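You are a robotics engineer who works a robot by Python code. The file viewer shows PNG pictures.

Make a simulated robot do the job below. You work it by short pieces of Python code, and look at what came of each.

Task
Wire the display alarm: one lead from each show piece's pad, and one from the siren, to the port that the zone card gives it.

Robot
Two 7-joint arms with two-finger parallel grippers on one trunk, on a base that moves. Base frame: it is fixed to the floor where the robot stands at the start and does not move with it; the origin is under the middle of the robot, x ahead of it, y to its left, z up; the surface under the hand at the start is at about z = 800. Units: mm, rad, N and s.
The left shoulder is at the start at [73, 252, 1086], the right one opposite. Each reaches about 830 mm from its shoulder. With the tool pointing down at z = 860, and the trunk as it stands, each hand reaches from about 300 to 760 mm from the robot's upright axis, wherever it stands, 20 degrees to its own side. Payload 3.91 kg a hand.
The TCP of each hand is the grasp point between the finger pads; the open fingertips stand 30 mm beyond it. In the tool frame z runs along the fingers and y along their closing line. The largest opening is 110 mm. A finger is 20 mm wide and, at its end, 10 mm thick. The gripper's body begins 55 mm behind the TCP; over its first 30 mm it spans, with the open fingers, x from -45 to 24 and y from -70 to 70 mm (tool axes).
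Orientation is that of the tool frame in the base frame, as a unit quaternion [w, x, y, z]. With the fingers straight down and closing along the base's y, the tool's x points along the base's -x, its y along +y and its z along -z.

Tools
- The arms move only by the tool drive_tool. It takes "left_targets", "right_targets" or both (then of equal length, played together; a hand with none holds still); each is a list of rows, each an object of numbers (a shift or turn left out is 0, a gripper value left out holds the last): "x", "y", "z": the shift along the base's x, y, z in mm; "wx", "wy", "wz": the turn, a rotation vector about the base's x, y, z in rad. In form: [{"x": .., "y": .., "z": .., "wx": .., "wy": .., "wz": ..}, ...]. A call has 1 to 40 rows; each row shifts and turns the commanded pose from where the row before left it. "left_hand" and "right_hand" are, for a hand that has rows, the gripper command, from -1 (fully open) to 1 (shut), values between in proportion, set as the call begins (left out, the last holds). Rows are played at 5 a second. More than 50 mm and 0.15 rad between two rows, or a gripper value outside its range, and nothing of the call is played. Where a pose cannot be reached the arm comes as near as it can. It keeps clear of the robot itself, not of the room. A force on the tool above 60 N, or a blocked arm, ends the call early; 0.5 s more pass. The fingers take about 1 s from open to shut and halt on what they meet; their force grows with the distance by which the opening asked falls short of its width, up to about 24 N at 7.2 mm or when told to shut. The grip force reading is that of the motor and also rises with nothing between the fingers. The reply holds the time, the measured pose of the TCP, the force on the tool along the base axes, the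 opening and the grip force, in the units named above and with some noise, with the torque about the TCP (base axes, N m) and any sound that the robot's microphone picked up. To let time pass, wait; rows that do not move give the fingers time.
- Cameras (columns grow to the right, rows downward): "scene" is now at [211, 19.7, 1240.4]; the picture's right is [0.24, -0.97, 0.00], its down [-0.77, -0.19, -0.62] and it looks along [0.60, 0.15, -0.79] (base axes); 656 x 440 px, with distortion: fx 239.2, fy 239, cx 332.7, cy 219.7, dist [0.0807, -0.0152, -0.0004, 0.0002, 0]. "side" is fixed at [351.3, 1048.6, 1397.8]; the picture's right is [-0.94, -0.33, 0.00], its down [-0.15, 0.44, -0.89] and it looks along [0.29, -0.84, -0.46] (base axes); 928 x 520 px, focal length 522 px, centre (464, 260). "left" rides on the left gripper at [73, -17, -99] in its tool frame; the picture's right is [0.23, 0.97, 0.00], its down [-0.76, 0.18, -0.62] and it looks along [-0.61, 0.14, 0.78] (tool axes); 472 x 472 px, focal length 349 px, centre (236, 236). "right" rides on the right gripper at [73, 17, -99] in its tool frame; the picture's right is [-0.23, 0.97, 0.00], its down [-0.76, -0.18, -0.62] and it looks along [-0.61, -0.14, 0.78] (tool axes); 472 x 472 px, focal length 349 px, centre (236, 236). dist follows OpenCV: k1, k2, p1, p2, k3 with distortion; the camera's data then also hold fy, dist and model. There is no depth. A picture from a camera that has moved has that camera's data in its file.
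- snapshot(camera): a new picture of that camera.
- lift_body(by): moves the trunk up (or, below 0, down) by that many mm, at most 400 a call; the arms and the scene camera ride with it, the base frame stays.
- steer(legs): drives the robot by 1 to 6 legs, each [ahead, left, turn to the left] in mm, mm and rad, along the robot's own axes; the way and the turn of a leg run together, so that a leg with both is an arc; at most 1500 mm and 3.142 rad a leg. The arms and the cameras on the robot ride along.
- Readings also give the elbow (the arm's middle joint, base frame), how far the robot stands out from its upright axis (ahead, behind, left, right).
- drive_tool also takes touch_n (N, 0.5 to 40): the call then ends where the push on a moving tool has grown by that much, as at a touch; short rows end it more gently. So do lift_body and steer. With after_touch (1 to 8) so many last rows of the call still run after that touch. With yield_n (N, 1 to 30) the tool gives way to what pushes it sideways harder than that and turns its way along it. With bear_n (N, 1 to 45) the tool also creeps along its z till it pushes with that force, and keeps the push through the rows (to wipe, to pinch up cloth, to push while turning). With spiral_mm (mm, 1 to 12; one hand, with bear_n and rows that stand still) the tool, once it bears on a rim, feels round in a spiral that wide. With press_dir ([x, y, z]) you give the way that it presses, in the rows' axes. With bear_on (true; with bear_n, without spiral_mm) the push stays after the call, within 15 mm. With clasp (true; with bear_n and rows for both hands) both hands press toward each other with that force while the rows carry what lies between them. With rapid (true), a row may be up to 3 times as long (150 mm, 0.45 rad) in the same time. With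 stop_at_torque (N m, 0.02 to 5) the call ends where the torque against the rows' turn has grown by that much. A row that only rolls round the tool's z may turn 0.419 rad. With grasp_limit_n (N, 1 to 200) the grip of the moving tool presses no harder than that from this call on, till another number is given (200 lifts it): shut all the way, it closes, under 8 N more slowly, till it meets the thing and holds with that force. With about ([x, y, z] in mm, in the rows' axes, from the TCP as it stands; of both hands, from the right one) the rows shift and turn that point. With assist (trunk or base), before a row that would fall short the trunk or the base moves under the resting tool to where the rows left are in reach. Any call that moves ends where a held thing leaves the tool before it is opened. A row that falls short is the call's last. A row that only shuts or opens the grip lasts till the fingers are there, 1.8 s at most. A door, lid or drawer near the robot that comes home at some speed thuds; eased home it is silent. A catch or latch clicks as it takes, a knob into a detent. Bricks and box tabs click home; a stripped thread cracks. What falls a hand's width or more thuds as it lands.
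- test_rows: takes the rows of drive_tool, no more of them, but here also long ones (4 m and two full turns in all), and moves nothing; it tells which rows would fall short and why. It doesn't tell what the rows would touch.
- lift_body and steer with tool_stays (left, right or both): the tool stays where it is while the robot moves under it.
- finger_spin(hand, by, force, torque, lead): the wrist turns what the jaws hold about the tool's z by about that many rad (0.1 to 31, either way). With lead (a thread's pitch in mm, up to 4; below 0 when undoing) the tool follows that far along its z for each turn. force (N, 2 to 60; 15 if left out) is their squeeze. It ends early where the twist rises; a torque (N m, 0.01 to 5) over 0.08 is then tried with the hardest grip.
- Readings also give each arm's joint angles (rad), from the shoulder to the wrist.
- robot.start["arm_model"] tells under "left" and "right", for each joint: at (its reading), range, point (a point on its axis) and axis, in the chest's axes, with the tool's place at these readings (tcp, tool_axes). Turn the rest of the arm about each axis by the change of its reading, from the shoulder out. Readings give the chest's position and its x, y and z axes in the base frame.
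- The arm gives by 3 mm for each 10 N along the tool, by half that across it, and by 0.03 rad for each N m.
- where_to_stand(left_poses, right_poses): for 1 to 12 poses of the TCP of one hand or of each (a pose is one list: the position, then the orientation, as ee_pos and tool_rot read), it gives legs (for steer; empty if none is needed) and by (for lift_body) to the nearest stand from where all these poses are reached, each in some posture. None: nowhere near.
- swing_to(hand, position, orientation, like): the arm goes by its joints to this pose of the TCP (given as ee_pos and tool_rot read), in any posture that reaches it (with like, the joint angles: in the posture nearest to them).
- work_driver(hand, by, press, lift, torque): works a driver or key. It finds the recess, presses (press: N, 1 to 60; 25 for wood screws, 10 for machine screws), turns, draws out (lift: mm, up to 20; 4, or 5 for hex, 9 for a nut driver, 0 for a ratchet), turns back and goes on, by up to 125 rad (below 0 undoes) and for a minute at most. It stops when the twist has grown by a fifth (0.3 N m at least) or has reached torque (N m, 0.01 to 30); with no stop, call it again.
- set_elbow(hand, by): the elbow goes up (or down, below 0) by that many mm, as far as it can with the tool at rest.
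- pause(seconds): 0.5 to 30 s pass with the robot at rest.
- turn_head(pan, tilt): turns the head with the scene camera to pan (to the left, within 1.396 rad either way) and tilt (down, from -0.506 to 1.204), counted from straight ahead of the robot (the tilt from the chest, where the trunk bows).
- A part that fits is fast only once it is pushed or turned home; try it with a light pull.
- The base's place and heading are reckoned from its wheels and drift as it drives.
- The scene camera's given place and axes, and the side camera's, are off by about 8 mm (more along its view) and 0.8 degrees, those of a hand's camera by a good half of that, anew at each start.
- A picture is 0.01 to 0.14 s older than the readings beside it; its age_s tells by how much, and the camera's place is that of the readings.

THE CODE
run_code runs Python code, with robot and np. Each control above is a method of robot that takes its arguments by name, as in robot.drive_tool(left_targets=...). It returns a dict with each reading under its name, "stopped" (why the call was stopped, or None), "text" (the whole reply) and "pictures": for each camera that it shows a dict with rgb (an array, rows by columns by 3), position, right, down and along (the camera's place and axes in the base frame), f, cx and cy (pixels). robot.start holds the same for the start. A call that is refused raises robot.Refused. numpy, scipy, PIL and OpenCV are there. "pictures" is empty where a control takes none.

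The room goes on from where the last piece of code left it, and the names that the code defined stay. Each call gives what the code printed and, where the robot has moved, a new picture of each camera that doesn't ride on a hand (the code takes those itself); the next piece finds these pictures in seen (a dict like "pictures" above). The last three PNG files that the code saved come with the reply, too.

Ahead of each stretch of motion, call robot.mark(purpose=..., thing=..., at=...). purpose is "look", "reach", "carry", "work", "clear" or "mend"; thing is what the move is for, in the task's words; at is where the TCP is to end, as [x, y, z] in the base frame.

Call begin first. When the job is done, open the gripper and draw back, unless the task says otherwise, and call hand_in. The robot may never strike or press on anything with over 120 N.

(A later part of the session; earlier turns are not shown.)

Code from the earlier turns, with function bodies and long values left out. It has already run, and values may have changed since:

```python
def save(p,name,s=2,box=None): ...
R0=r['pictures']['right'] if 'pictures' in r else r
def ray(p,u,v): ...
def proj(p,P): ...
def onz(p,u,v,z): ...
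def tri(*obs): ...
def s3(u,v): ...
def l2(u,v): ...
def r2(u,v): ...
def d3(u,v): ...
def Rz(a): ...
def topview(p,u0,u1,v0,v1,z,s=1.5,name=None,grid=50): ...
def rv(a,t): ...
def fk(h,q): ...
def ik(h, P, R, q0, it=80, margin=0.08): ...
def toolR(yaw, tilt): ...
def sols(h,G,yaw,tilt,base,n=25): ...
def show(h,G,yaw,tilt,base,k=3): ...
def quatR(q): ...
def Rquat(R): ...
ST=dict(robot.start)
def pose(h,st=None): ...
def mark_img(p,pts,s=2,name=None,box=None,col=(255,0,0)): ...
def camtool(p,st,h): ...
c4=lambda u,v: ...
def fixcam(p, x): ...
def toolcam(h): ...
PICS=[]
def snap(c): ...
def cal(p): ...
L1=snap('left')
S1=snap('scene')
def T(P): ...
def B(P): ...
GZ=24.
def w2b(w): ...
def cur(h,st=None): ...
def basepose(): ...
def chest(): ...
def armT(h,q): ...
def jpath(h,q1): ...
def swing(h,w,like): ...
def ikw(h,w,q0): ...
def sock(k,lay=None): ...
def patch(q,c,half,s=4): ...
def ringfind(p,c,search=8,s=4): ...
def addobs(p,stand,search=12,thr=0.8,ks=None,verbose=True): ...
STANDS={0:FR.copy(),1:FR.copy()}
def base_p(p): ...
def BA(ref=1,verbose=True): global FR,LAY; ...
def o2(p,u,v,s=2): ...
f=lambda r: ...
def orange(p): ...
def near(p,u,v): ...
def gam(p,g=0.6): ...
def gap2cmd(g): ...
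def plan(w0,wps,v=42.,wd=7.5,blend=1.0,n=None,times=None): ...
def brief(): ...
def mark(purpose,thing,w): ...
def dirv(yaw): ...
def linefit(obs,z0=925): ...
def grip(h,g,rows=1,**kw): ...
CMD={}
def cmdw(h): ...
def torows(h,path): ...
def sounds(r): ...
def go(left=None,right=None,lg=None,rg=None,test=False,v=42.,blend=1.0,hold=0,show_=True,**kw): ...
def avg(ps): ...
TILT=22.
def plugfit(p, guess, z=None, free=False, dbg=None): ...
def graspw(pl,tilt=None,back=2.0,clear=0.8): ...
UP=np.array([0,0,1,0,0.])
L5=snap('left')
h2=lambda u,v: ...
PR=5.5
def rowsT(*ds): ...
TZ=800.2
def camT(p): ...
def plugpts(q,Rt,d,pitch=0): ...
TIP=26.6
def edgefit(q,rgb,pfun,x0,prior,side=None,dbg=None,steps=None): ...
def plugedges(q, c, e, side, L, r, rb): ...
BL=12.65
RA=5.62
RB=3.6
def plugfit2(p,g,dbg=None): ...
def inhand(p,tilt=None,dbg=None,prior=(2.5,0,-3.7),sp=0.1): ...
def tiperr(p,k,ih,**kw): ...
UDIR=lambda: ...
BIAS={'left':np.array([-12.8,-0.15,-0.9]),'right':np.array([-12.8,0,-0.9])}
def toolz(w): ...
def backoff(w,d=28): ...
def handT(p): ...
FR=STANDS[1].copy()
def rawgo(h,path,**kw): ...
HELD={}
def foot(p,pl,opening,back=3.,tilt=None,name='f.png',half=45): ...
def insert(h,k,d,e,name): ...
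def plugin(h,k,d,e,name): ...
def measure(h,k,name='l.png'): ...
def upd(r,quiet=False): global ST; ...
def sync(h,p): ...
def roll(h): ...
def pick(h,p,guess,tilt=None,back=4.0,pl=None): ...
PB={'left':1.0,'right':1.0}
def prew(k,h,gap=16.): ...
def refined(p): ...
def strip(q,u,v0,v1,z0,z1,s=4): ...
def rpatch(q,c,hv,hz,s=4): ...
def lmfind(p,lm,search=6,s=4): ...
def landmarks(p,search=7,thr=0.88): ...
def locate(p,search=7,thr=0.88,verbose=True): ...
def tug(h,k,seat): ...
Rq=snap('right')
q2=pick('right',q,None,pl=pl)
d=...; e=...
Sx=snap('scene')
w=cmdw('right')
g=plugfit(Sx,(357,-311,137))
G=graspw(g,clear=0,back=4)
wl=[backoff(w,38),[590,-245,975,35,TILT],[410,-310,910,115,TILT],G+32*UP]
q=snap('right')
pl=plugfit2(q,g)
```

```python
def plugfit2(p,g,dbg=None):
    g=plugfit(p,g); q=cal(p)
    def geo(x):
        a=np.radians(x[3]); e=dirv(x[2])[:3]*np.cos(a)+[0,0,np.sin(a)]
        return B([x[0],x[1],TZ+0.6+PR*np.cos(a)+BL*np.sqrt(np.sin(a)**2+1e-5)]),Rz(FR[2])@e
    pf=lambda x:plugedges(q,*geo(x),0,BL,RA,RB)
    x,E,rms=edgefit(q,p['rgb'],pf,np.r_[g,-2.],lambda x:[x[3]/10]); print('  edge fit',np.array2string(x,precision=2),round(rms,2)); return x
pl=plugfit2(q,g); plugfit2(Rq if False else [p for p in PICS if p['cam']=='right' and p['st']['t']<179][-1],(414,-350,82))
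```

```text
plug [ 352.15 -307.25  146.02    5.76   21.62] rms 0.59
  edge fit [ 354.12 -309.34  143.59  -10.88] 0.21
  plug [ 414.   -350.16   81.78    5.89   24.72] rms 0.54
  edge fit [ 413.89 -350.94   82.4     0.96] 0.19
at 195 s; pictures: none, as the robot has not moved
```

```python
def inhand(p,tilt=None,dbg=None,prior=(2.5,0,-3.7),sp=0.1,pitch=None):
    h=p['cam']; q=camT(p); t=TILT if tilt is None else tilt; Rt=toolR(0,t); side=1 if h=='left' else -1
    p0=np.radians(HELD[h]['pitch'] if pitch is None else pitch)
    pf=lambda x:plugedges(q,x[:3]@Rt+[0,0,GZ],np.array([np.cos(x[3]),0,np.sin(x[3])])@Rt,side,BL,RA,RB)
    x,E,rms=edgefit(q,p['rgb'],pf,np.r_[prior,p0],lambda x:[(x[0]-prior[0])/3,(x[1]-prior[1])/1,(x[2]-prior[2])/0.15,(x[3]-p0)/sp],steps=[1,1,1,0.05])
    tip=x[:3]+TIP*np.array([np.cos(x[3]),0,np.sin(x[3])])
    print('  in hand',np.array2string(x[:3],precision=2),'pitch',round(np.degrees(x[3]),1),'tip',np.array2string(tip,precision=2),'rms',round(rms,2))
    if dbg: mark_img(gam(p,0.7),np.vstack([E,proj(q,tip@Rt+[0,0,GZ])[None]]),6,dbg,(190,140,290,270),(0,255,255))
    return dict(mid=x[:3],pitch=np.degrees(x[3]),tip=tip,tilt=t)
def pick(h,p,pl,tilt=None,back=4.0):
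    pit0=min(0,pl[3]) if len(pl)>3 else 0
    t=(TILT+0.8*pit0 if pit0<-3 else TILT) if tilt is None else tilt
    sync(h,p); w0=cmdw(h); G=graspw(pl,t,back,0); off=w0-handT(p); off[2:]=0; G=G+np.clip(off,-1.5,1.5); G[3]+=360*round((w0[3]-G[3])/360)
    go(**{h:[G+max(14,(w0[2]-G[2])*0.6)*UP,G+7*UP]},v=22,blend=0.5,show_=False)
    r=rawgo(h,[G+z*UP for z in(4,1.8,0,-1.5,-3,-4.5)],touch_n=3.5)
    c=cur(h); print('  touch at',c,'planned',G)
    if abs(c[2]-G[2])>2.4 or not r.get('stopped'): print('  ODD HEIGHT, not closing'); return None
    grip(h,0); q=snap(h); ht=handT(q); CMD[h]=np.r_[G[:2],ht[2],G[3:]]
    if not 9.5<ST[h+'_opening']<12: print('  ODD WIDTH'); return None
    z0=PR-(10*np.sin(np.radians(t))+6*np.cos(np.radians(t)))+0.1; pit=pit0 if pit0<-3 else 0
    for it in range(2):
        pr=np.array([back,0.2 if h=='left' else -0.25,z0+BL*np.sin(np.radians(abs(pit)))-PR*(1-np.cos(np.radians(pit)))])
        ih=inhand(q,t,dbg='ih.png',prior=pr,pitch=pit+PB[h]); pit2=ih['pitch']-PB[h]+ht[4]-t; pit2=pit2 if abs(pit2)>1.5 else 0
        if abs(pit2-pit)<0.7: break
        pit=pit2
    HELD[h]=ih; return q
PB['right']=0.8
q2=pick('right',q,pl)
if q2 is not None:
    W=prew(10,'right'); w=cmdw('right'); print(W)
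    wl=[w+[10,-3,70,0,0],[430,-270,1000,95,20],[530,-140,1060,30,TILT],[600,-45,950,3,W[4]],W+[-10,0,30,0,0],W]
    go(right=wl,test=True)
    mark('carry',"lead for the siren, to the SIREN port",prew(10,'right',-13))
    r=go(right=wl,hold=2,v=36); d,e=measure('right',10)
```

```text
stop: stopped in row 6 (right hand): the force on the tool changed by as much as was asked; the commanded pose now l
  touch at [ 359.3 -311.7  809.2  143.3   13.1] planned [ 357.  -310.2  808.3  143.6   13.3]
  right open 10.5 grip 24.2 F [-0.5  0.2  0.3] t 198.5
  in hand [ 5.47 -0.3  -0.23] pitch -11.0 tip [31.59 -0.3  -5.29] rms 0.21
  in hand [ 5.25 -0.26 -0.03] pitch -11.1 tip [31.35 -0.26 -5.13] rms 0.22
[638.8 -33.2 831.8   0.   25.2]
26 rows: every row is in reach
  left [ 472.1  329.9 1019.9  -20.2   22. ] open 22.5 F [ 0.6 -0.3 -0.6] q [ 2.09  1.28 -1.11  2.13  1.62 -1.62  0.51] elb [ 197.  561. 1097.]
  right [639.8 -36.9 828.2  -0.1  24.9] open 10.5 F [ 0.5  0.4 -0.5] q [ 1.99  0.23 -1.6   1.39  1.06 -1.33  1.22] elb [ 398. -304. 1047.]
  in hand [ 5.32 -0.28 -0.01] pitch -10.9 tip [31.44 -0.28 -5.03] rms 0.22
  locate: [8, 9, ('d', 8), ('d', 9)] shift [-0.5  0.  -1.6] turn [0. 0. 0.] rms 0.08
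  socket - tip [16.08  2.39  0.03] plug yaw, pitch [-0.2  0.8]
at 205 s; pictures: scene, side, ih.png, l.png
```

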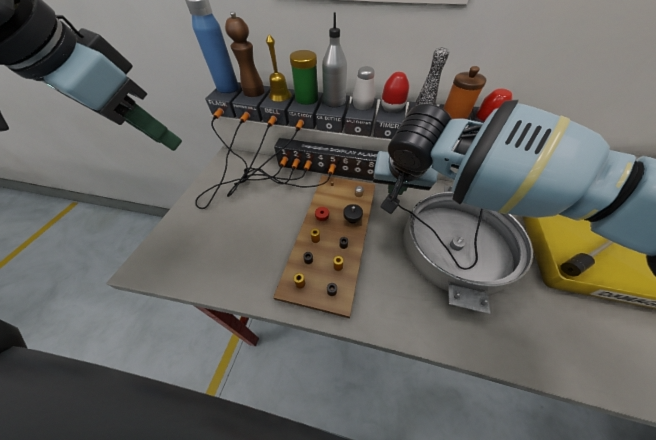

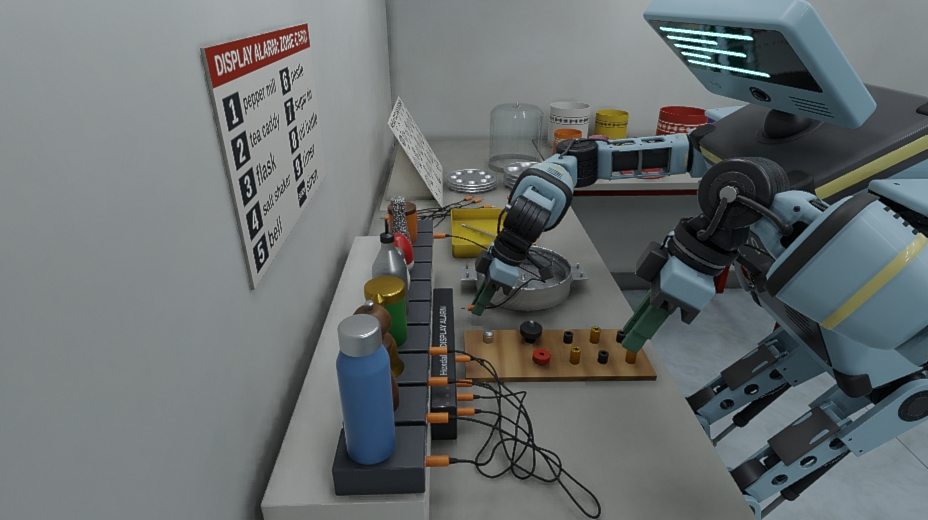

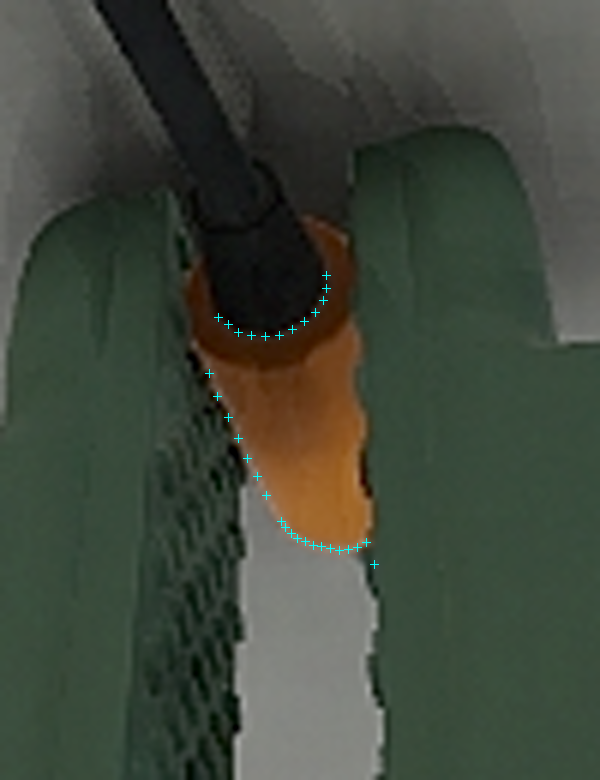

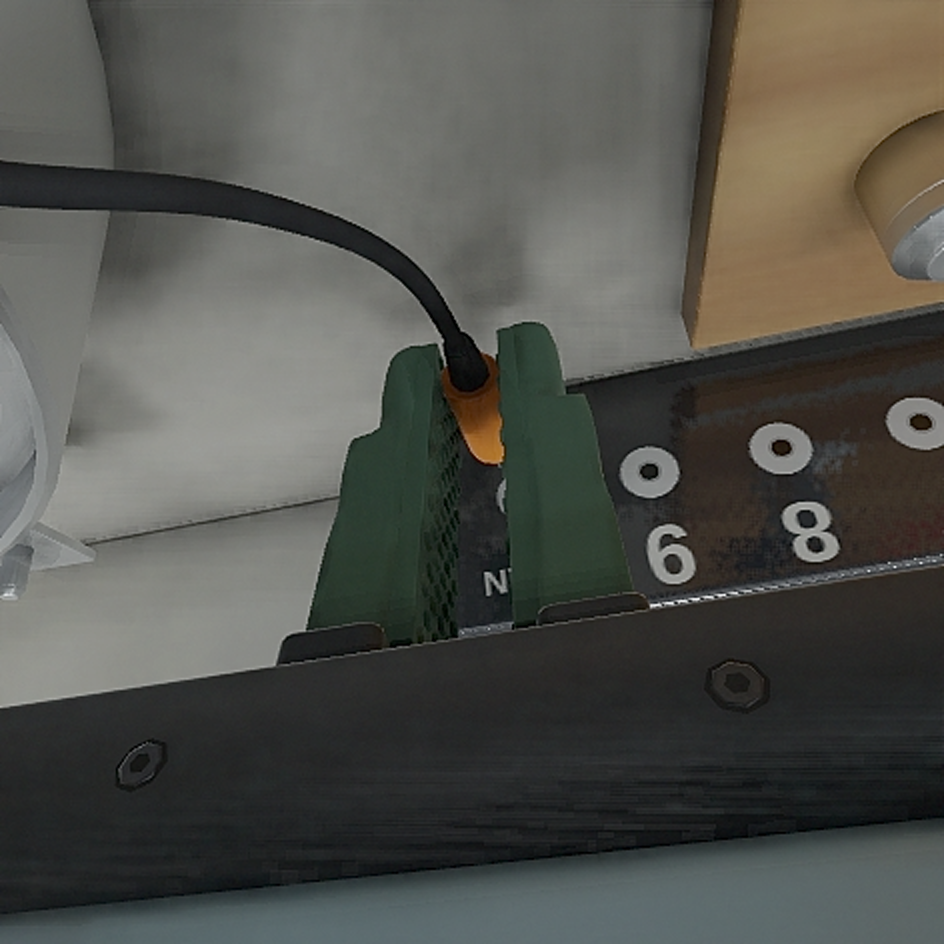

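```python
ok=plugin('right',10,d,e,'lead for the siren, into the SIREN port')
print('cap top',f(tri(o2(L1,384,358),o2(S1,359,189.5,1),o2(dict(L5),487,592))))
```

```text
stop: stopped in row 14 (right hand): the force on the tool changed by as much as was asked; the commanded pose now 
  > heard: snap
  short of seat by 1.6 F [-6.1 -3.8  0.2] t 207.9
  in hand [ 5.24 -0.31 -0.  ] pitch -10.9 tip [31.36 -0.31 -5.05] rms 0.28
  socket - tip [-13.06   0.11  -1.04] plug yaw, pitch [-0.8  0. ]
  tug F [-0.1 -3.8 -1.6]
  in hand [ 5.28 -0.33 -0.  ] pitch -11.0 tip [31.39 -0.33 -5.09] rms 0.22
  socket - tip [-13.15   0.11  -1.04] plug yaw, pitch [-0.5  0.7]
SEATED 10
cap top (array([622.9,  47. , 829.8]), [1.3, 2.0, 1.3])
at 209 s; pictures: scene, side, seat.png
```

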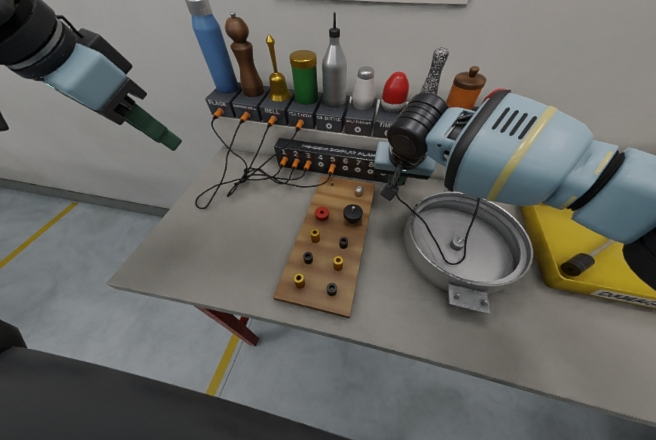

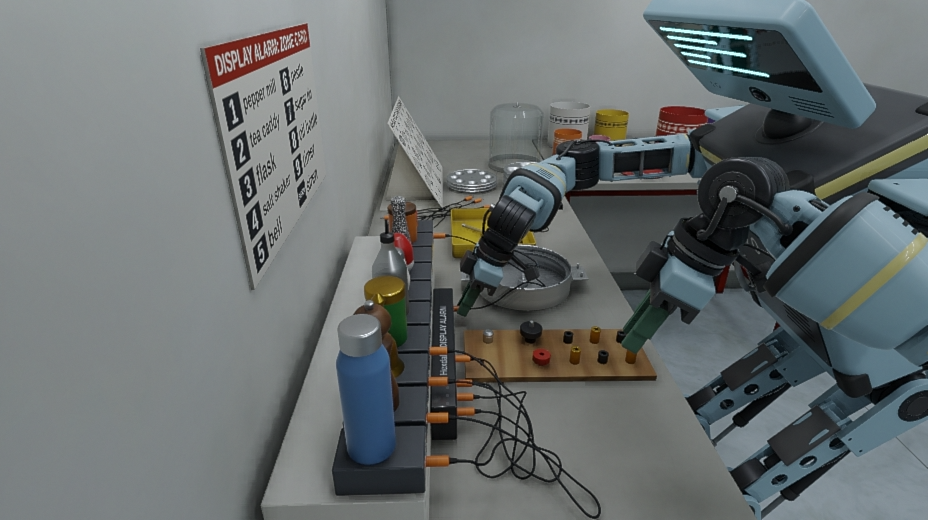

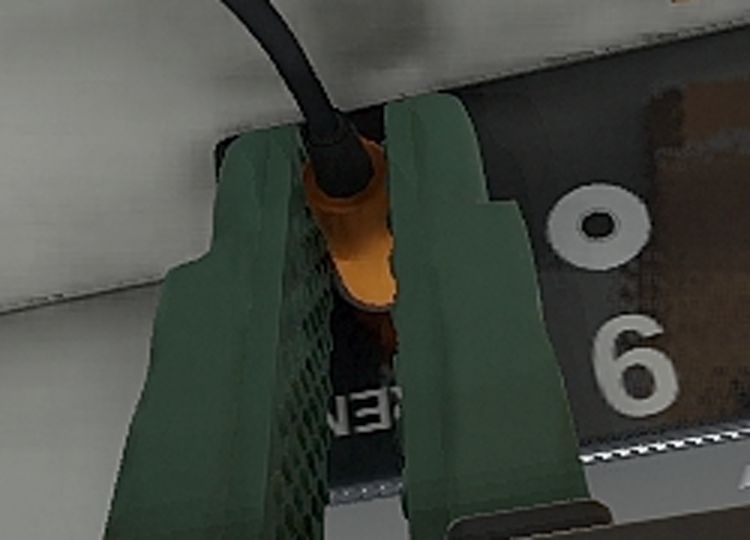

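```python
w=cmdw('right'); Rc=dict(R0,cam='right'); FRs=FR.copy(); FR=STANDS[0].copy(); g=plugfit(Rc,(492,-722,-78)); FR=FRs
G=graspw(g,clear=0,back=4)
wl=[backoff(w,45),[590,-130,960,-10,TILT],[500,-600,930,-65,TILT],G+[0,5,60,0,0],G+32*UP]
go(right=wl,test=True)
mark('clear','lead for the siren',backoff(w)); grip('right',20)
mark('reach','lead for the sugar tin',G)
r=go(right=wl,hold=1,v=46)
q=snap('right'); save(gam(q,0.7),'l.png',2); pl=plugfit2(q,g); foot(q,pl,20,4)
```

```text
plug [ 493.41 -716.13  -78.27    5.48   24.8 ] rms 0.11
23 rows: every row is in reach
  right open 20.5 grip 0.1 F [0.7 0.2 0.4] t 209.2
  left [ 472.1  329.9 1019.8  -20.2   22. ] open 22.5 F [ 0.7 -0.6 -0.2] q [ 2.1   1.28 -1.11  2.13  1.62 -1.62  0.51] elb [ 200.  561. 1096.]
  right [ 495.6 -713.   841.   -78.5   21.7] open 20.5 F [0.1 0.1 0.7] q [ 2.02  1.31 -1.59  1.2   1.22 -1.35  1.31] elb [ 180. -568. 1074.]
  plug [ 493.48 -718.12  -78.89    5.92   24.53] rms 0.51
  edge fit [ 493.36 -717.16  -78.62    1.1 ] 0.18
at 214 s; pictures: scene, side, l.png, f.png
```

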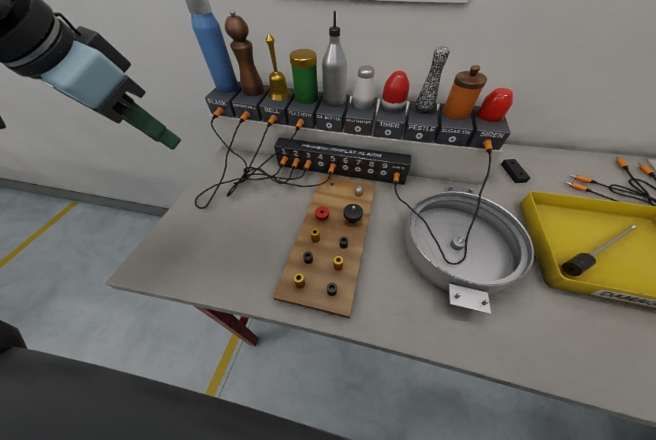

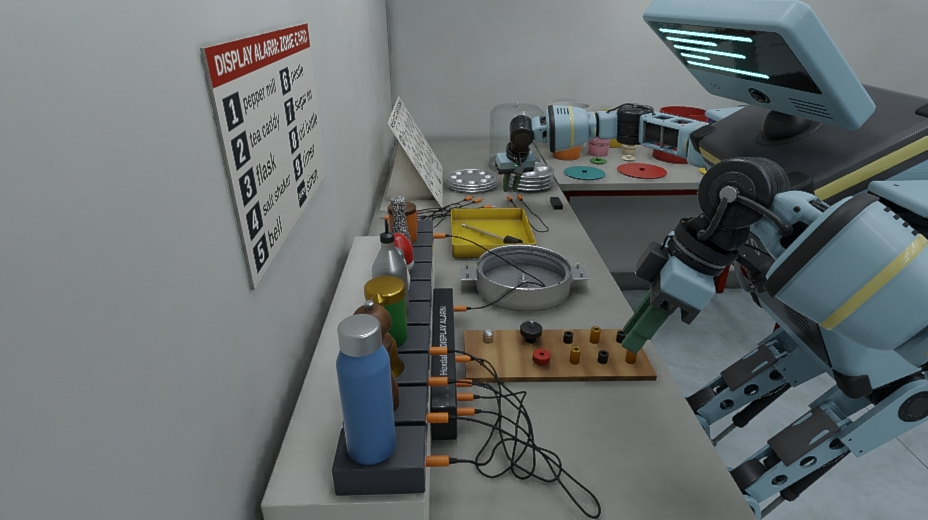

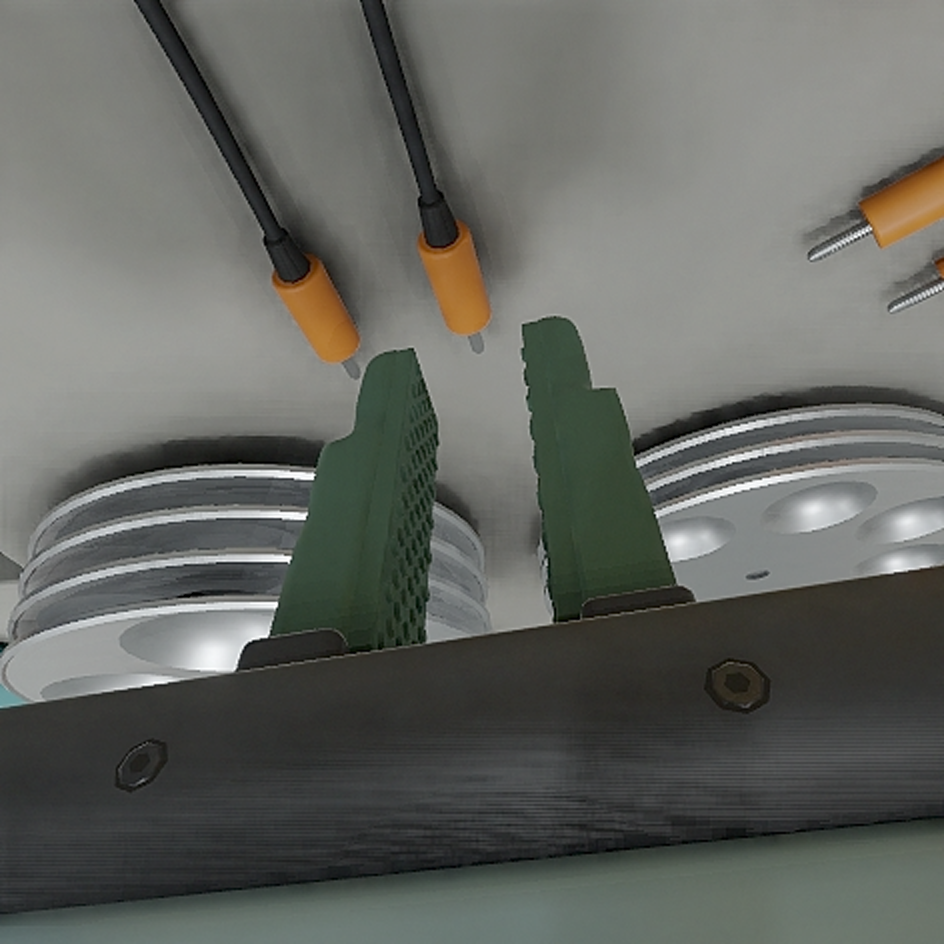

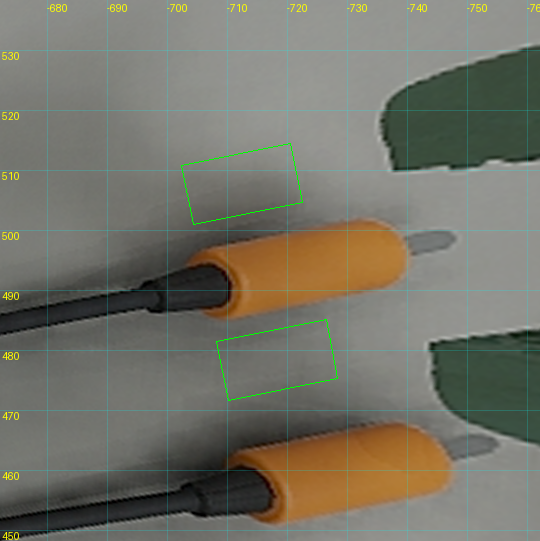

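```python
q2=pick('right',q,pl)
robot.mark(purpose='look',thing='leads on the right of the bench',at=[float(a) for a in pose('right')[0]])
r=upd(robot.turn_head(pan=-0.2,tilt=0.908)); print(ST['head pan, tilt'])
w=cmdw('right')
wl=[w+[-5,10,70,0,0],[465,-640,1060,-40,30],[435,-520,1240,10,50],[425,-400,1285,35,55]]
go(right=wl,test=True)
go(right=wl+[[425,-300,1285,35,55]],test=True)
```

```text
stop: stopped in row 6 (right hand): the force on the tool changed by as much as was asked; the commanded pose now l
  touch at [ 492.8 -711.   809.4  -78.4   21.6] planned [ 491.1 -712.3  809.5  -78.6   22. ]
  right open 10.8 grip 23.6 F [ 0.4 -0.8  0.2] t 217.2
  in hand [ 5.94 -0.26 -3.68] pitch 1.9 tip [32.52 -0.26 -2.81] rms 0.23
[-0.201, 0.908]
20 rows: every row is in reach
22 rows: every row is in reach
at 219 s; pictures: scene, side, ih.png
```

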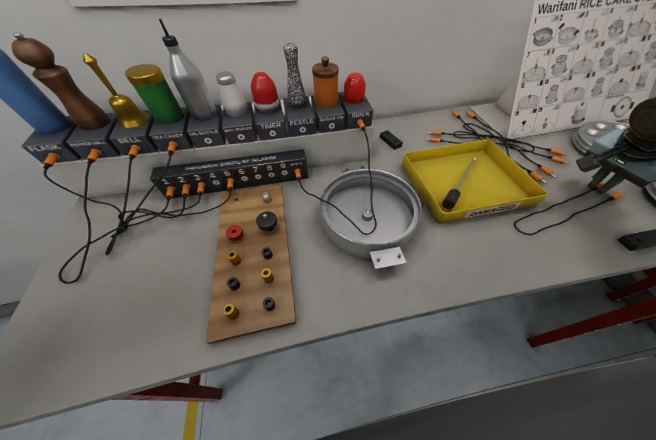

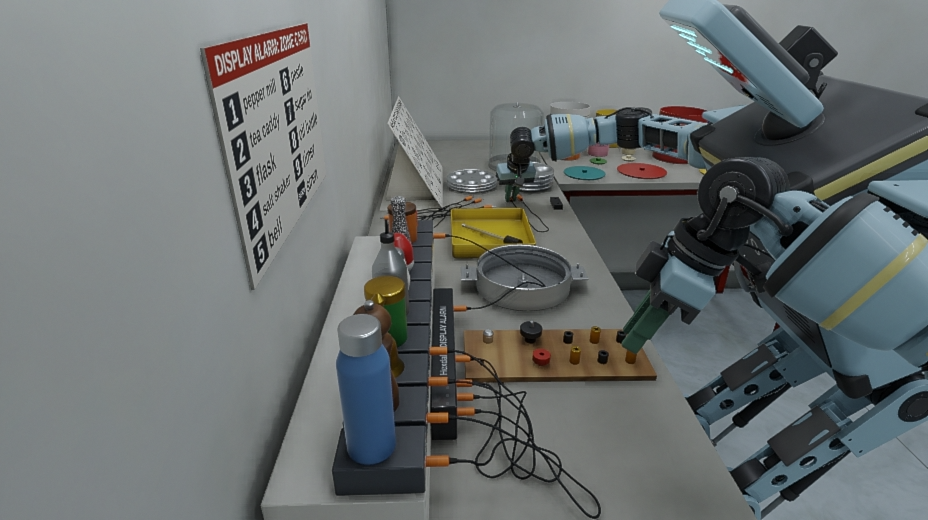

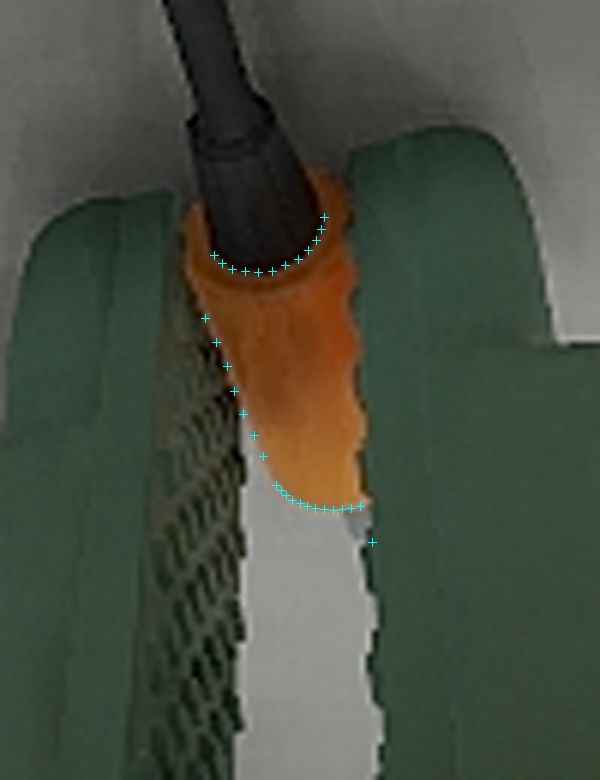

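```python
mark('carry',"lead for the sugar tin",[425,-320,1285,35,55])
r=go(right=wl+[[425,-320,1285,35,55]],v=32,blend=3)
Sx=snap('scene'); save(gam(Sx,0.8),'s.png',4,(400,100,656,330)); Dx=snap('side'); save(gam(Dx,0.8),'d.png',4,(440,0,680,290))
```

```text
left [ 472.   329.8 1019.9  -20.2   22. ] open 22.5 F [ 0.5 -0.1 -0.8] q [ 2.1   1.28 -1.11  2.13  1.62 -1.63  0.51] elb [ 201.  563. 1091.]
  right [ 427.6 -318.7 1285.3   35.2   55. ] open 10.8 F [-0.2  0.2  0.2] q [ 2.65  1.26 -1.04  1.89  1.96 -1.52  0.25] elb [ 166. -562. 1158.]
at 225 s; pictures: scene, side, s.png, d.png
```

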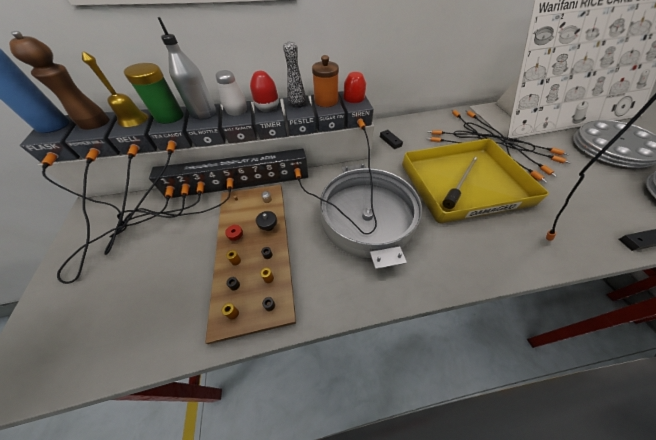

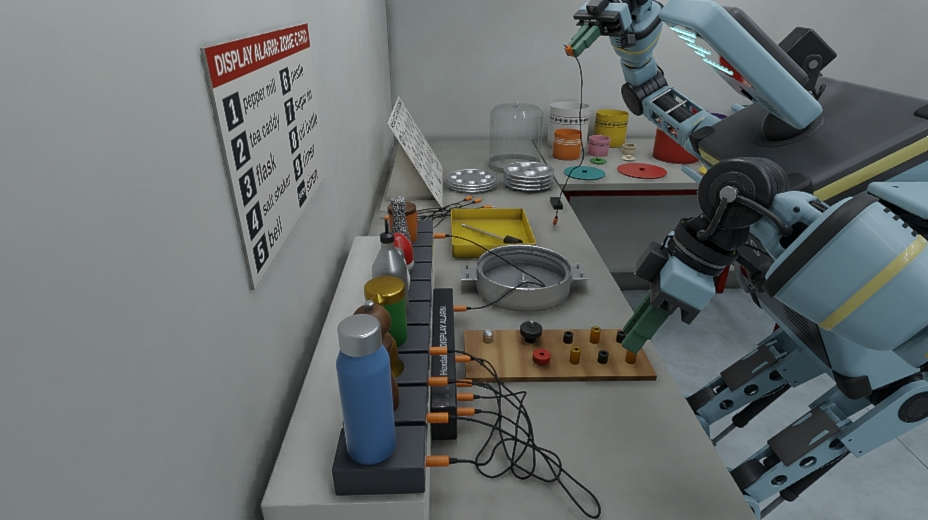

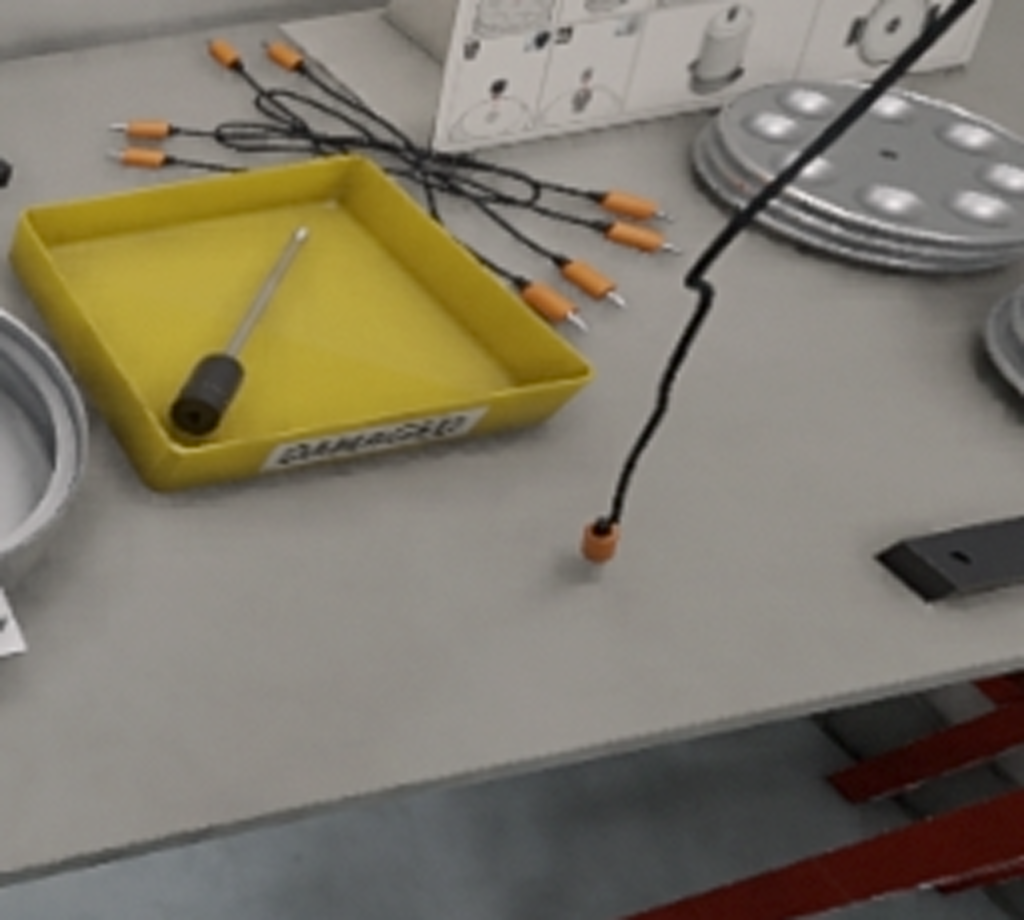

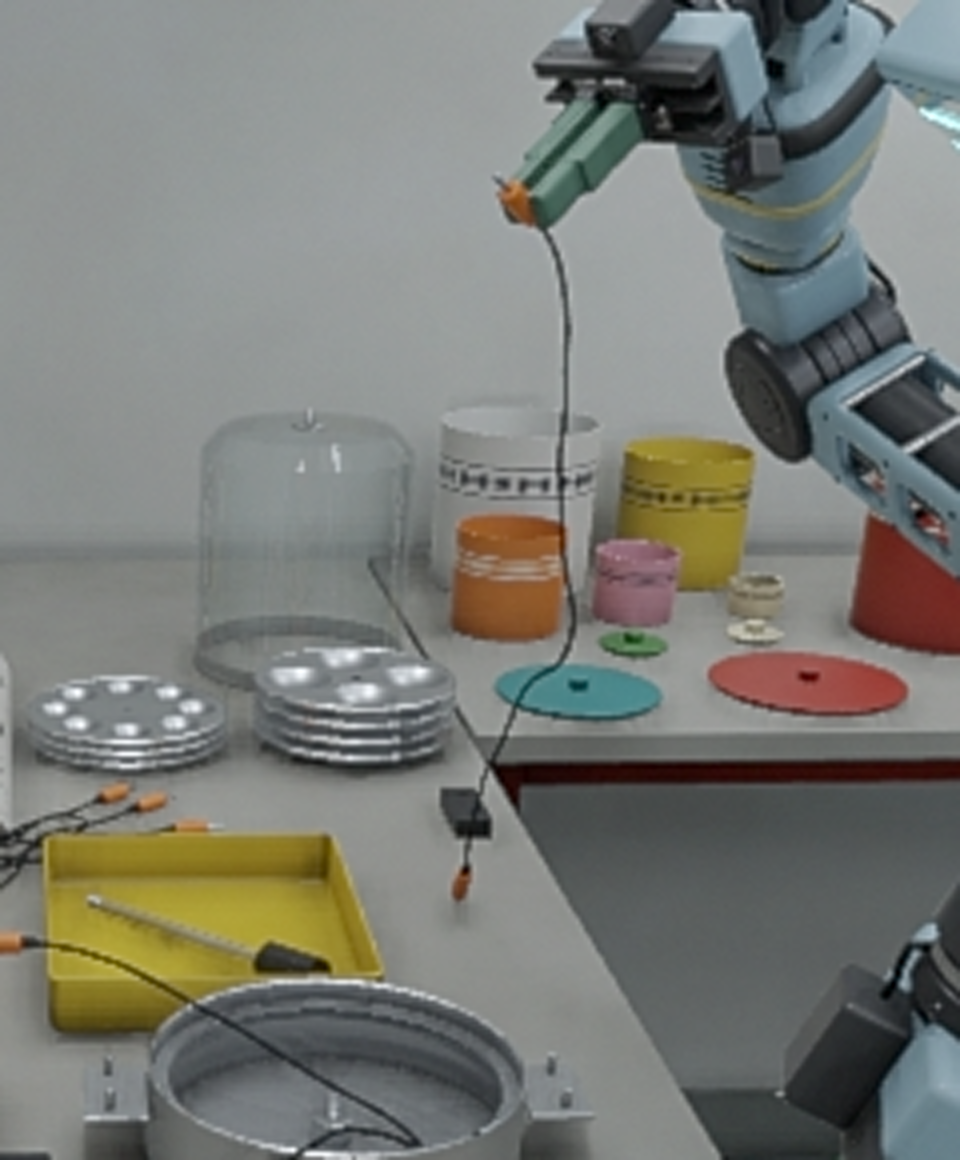

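```python
print(T(onz(cal(Sx),400+597/4,100+575/4,800)),T(onz(cal(Dx),440+459/4,910/4,800)))
print(f(tri((cal(Sx),400+600/4,100+541/4),(cal(Dx),440+461/4,884/4))))
addobs(Sx,None,10,0.85)
```

```text
[ 384.6 -502.1  800. ] [ 408.9 -481.8  800. ]
(array([ 400.9, -514.7,  804.5]), [1.1, 1.1])
scene [(4, 0.95, [-0.6, 0.6]), (6, 0.95, [-0.6, 0.8]), (7, 0.95, [-0.5, 0.9]), (8, 0.96, [-0.4, 0.8]), (9, 0.94, [-0.3, 1.0]), ('oil bottle', 0.98, [-0.5, 0.4]), ('salt shaker', 0.98, [-0.4, 0.4]), ('timer', 0.98, [-0.2, 0.6]), ('pestle', 0.98, [-0.2, 0.7]), ('sugar tin', 0.98, [0.0, 0.8])]
at 225 s; pictures: none, as the robot has not moved
```

```python
wl=[[432,-265,1308,45,55]]
go(right=wl,test=True,v=10,blend=3)
r=go(right=wl,v=10,blend=3)
Sx=snap('scene'); save(gam(Sx,0.8),'s.png',4,(400,100,656,330)); Dx=snap('side'); save(gam(Dx,0.8),'d.png',4,(440,100,680,290))
```

```text
13 rows: every row is in reach
  left [ 472.1  329.9 1019.9  -20.2   22. ] open 22.5 F [-0.2 -0.6  0.4] q [ 2.1   1.28 -1.11  2.13  1.62 -1.63  0.51] elb [ 201.  563. 1091.]
  right [ 433.4 -265.  1307.4   44.8   55.1] open 10.8 F [0.  0.6 0.2] q [ 2.64  1.11 -1.01  1.81  2.02 -1.51  0.21] elb [ 205. -540. 1183.]
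at 229 s; pictures: scene, side, s.png, d.png
```

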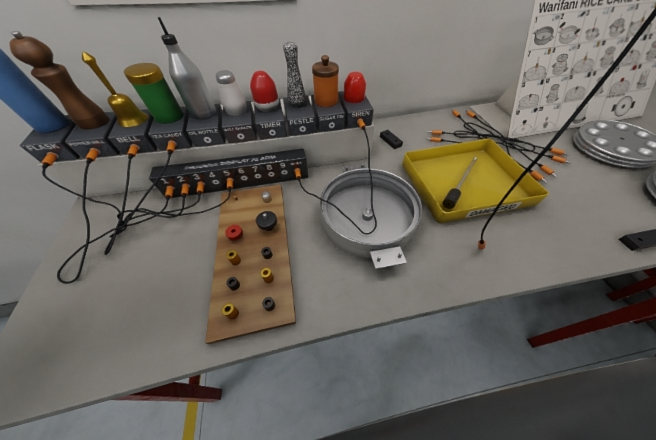

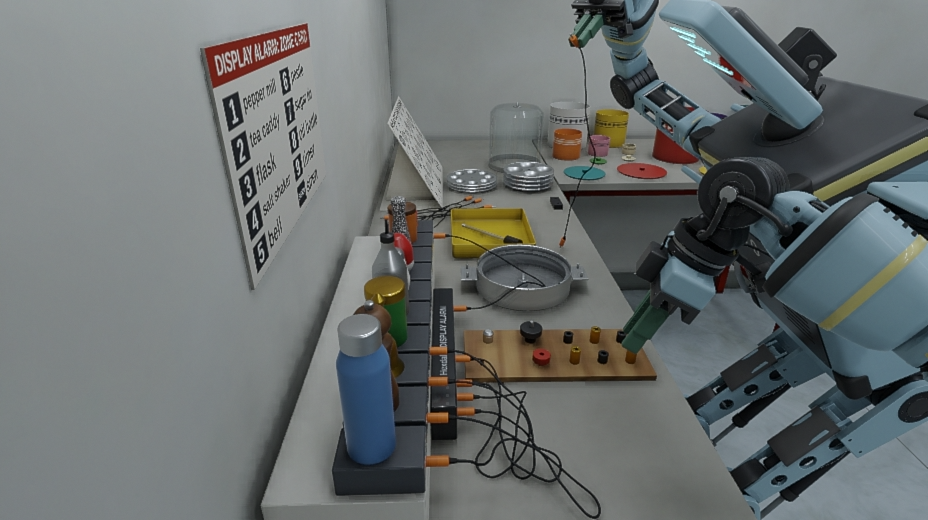

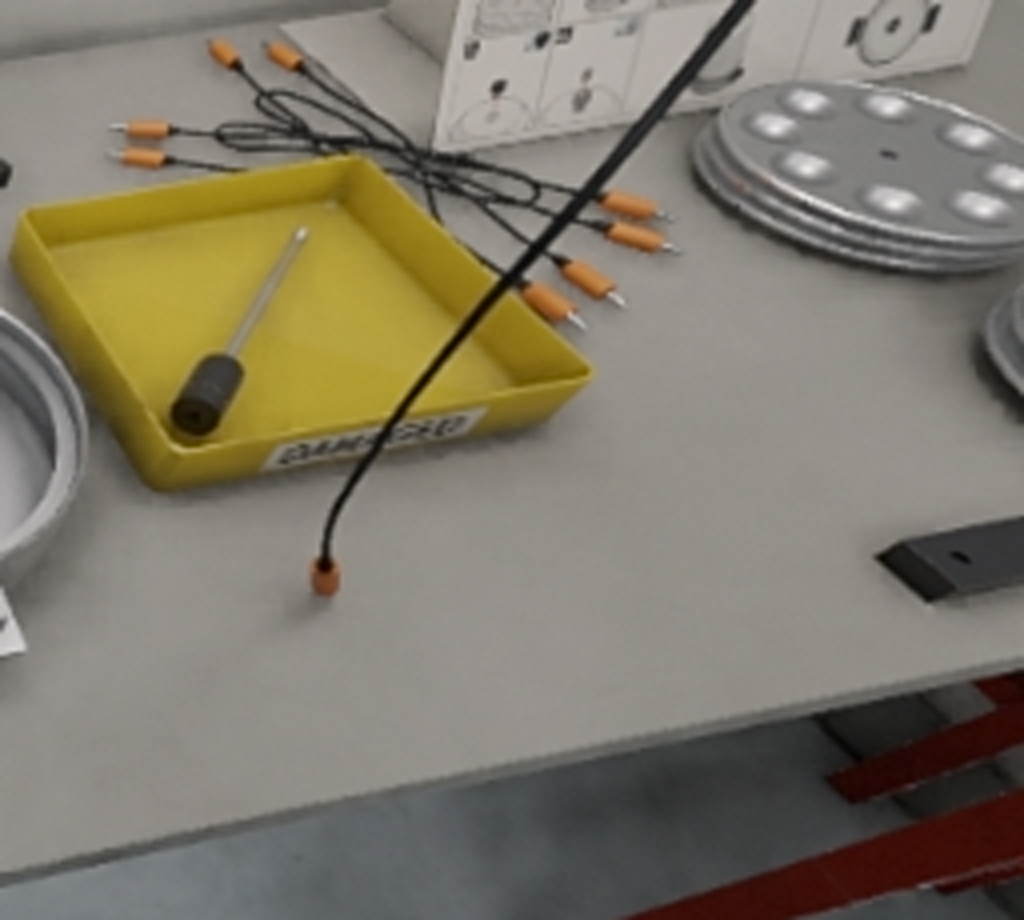

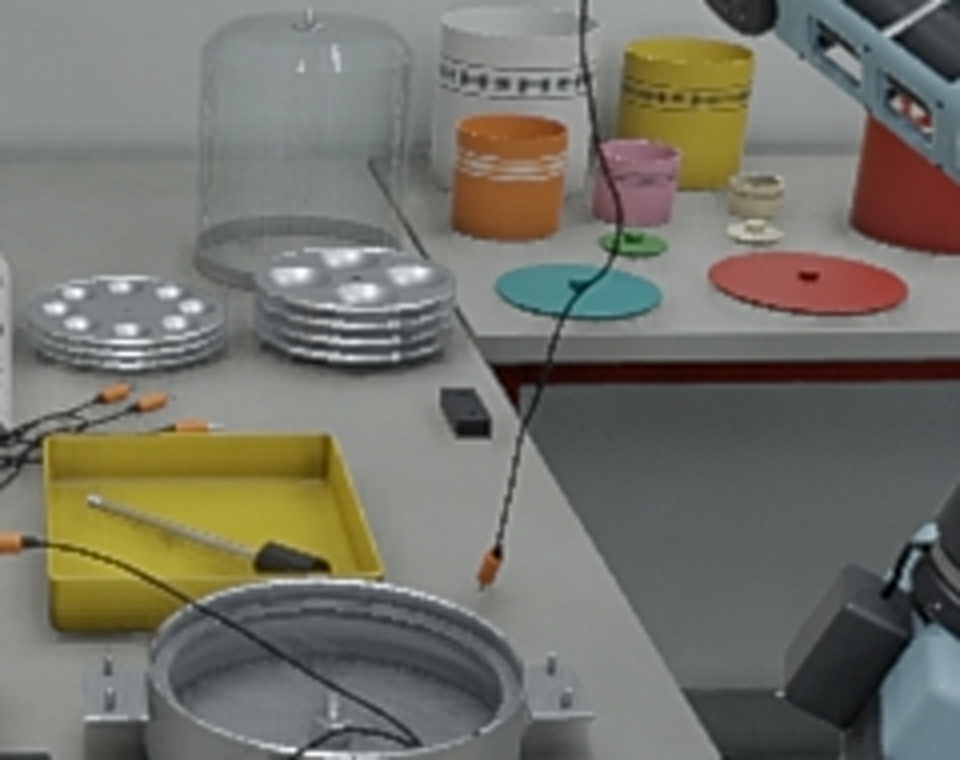

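```python
W=prew('sugar tin','right')
wl=[[520,-200,1250,30,45],[610,-145,1150,10,30],[650,-131,1000,0,TILT],W+[-18,0,10,0,0],W]
go(right=wl,test=True,v=32,blend=1.5)
mark('carry',"lead for the sugar tin, to its pad",prew('sugar tin','right',-13))
r=go(right=wl,v=32,blend=1.5,hold=2); d,e=measure('right','sugar tin')
```

```text
20 rows: every row is in reach
  left [ 472.   329.8 1019.9  -20.2   22. ] open 22.5 F [-0.5 -0.1 -0.6] q [ 2.1   1.28 -1.11  2.13  1.62 -1.62  0.51] elb [ 199.  561. 1096.]
  right [ 680.1 -131.2  920.     0.    22.2] open 10.8 F [-0.9  0.  -0.3] q [ 2.21  0.39 -1.62  1.32  1.35 -1.34  0.95] elb [ 385. -356. 1112.]
  in hand [ 5.92 -0.25 -3.68] pitch 2.4 tip [32.5  -0.25 -2.57] rms 0.15
  locate: ['pestle', ('d', 10), ('pest', 15), ('pest', -15), ('sire', -15)] shift [-0.1 -0.3 -0.5] turn [0.1 0.  0.1] rms 0.16
  socket - tip [14.83 -0.36 -2.53] plug yaw, pitch [-0.1  2.5]
at 234 s; pictures: scene, side, l.png
```

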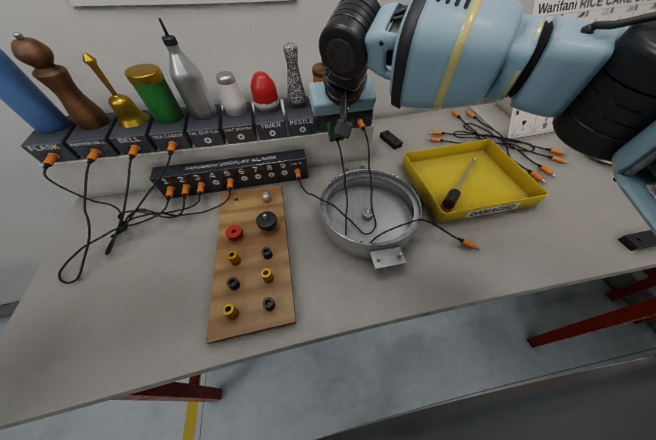

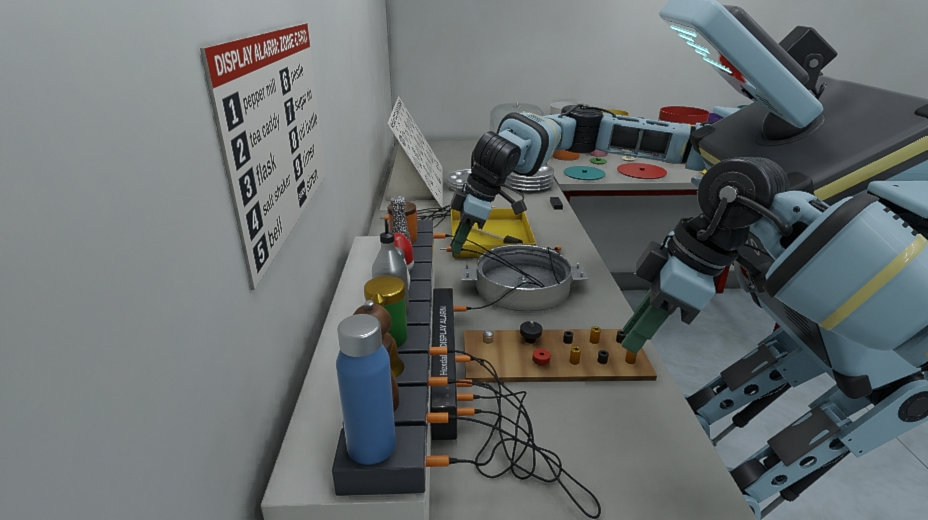

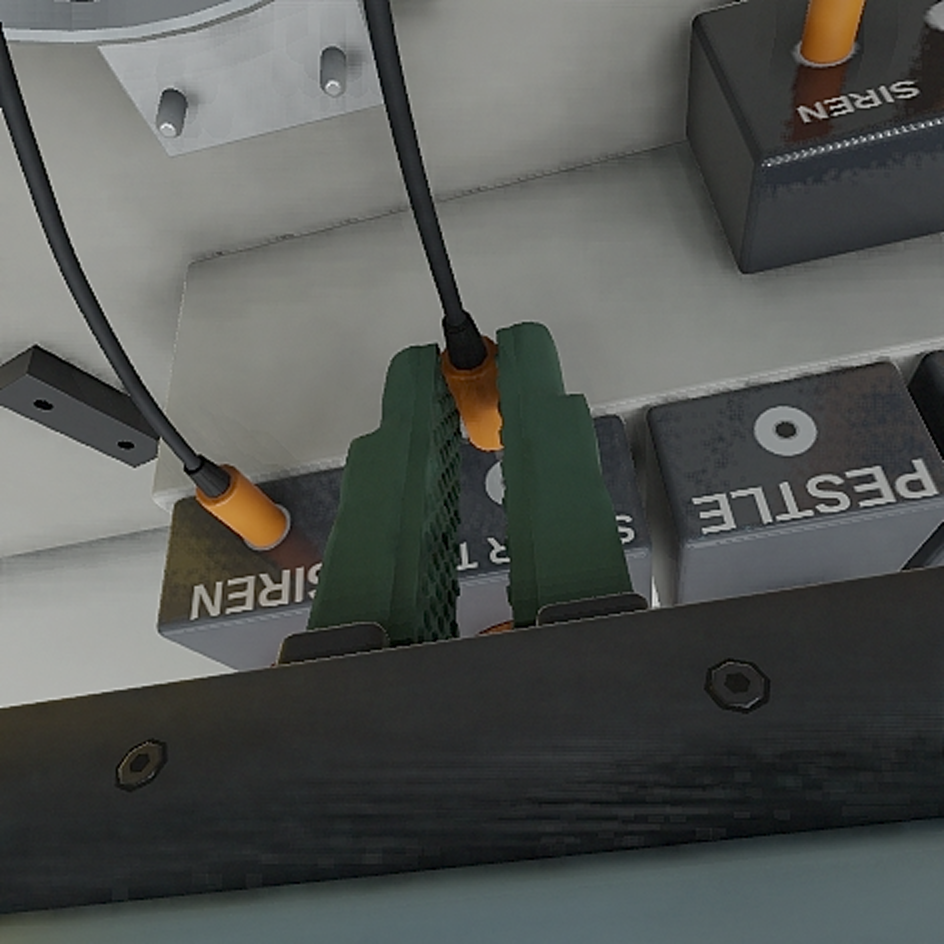

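```python
ok=plugin('right','sugar tin',d,e,'lead for the sugar tin, into its pad')
Sx=snap('scene'); save(gam(Sx,0.8),'s.png',8,(360,190,500,280)); Dx=snap('side'); save(gam(Dx,0.8),'d.png',8,(500,220,600,290))
```

```text
> heard: snap
  short of seat by 0.2 F [-12.4  -3.3  -0.2] t 236.9
  in hand [ 5.5  -0.3  -3.66] pitch 3.2 tip [32.06 -0.3  -2.17] rms 0.14
  socket - tip [-13.54  -0.    -0.98] plug yaw, pitch [-0.3  1. ]
  tug F [-7.8 -2.3  0.7]
  in hand [ 5.47 -0.29 -3.67] pitch 3.2 tip [32.03 -0.29 -2.19] rms 0.14
  socket - tip [-13.51  -0.    -1.02] plug yaw, pitch [-0.1  1.3]
SEATED sugar tin
at 238 s; pictures: scene, side, seat.png, s.png, d.png
```

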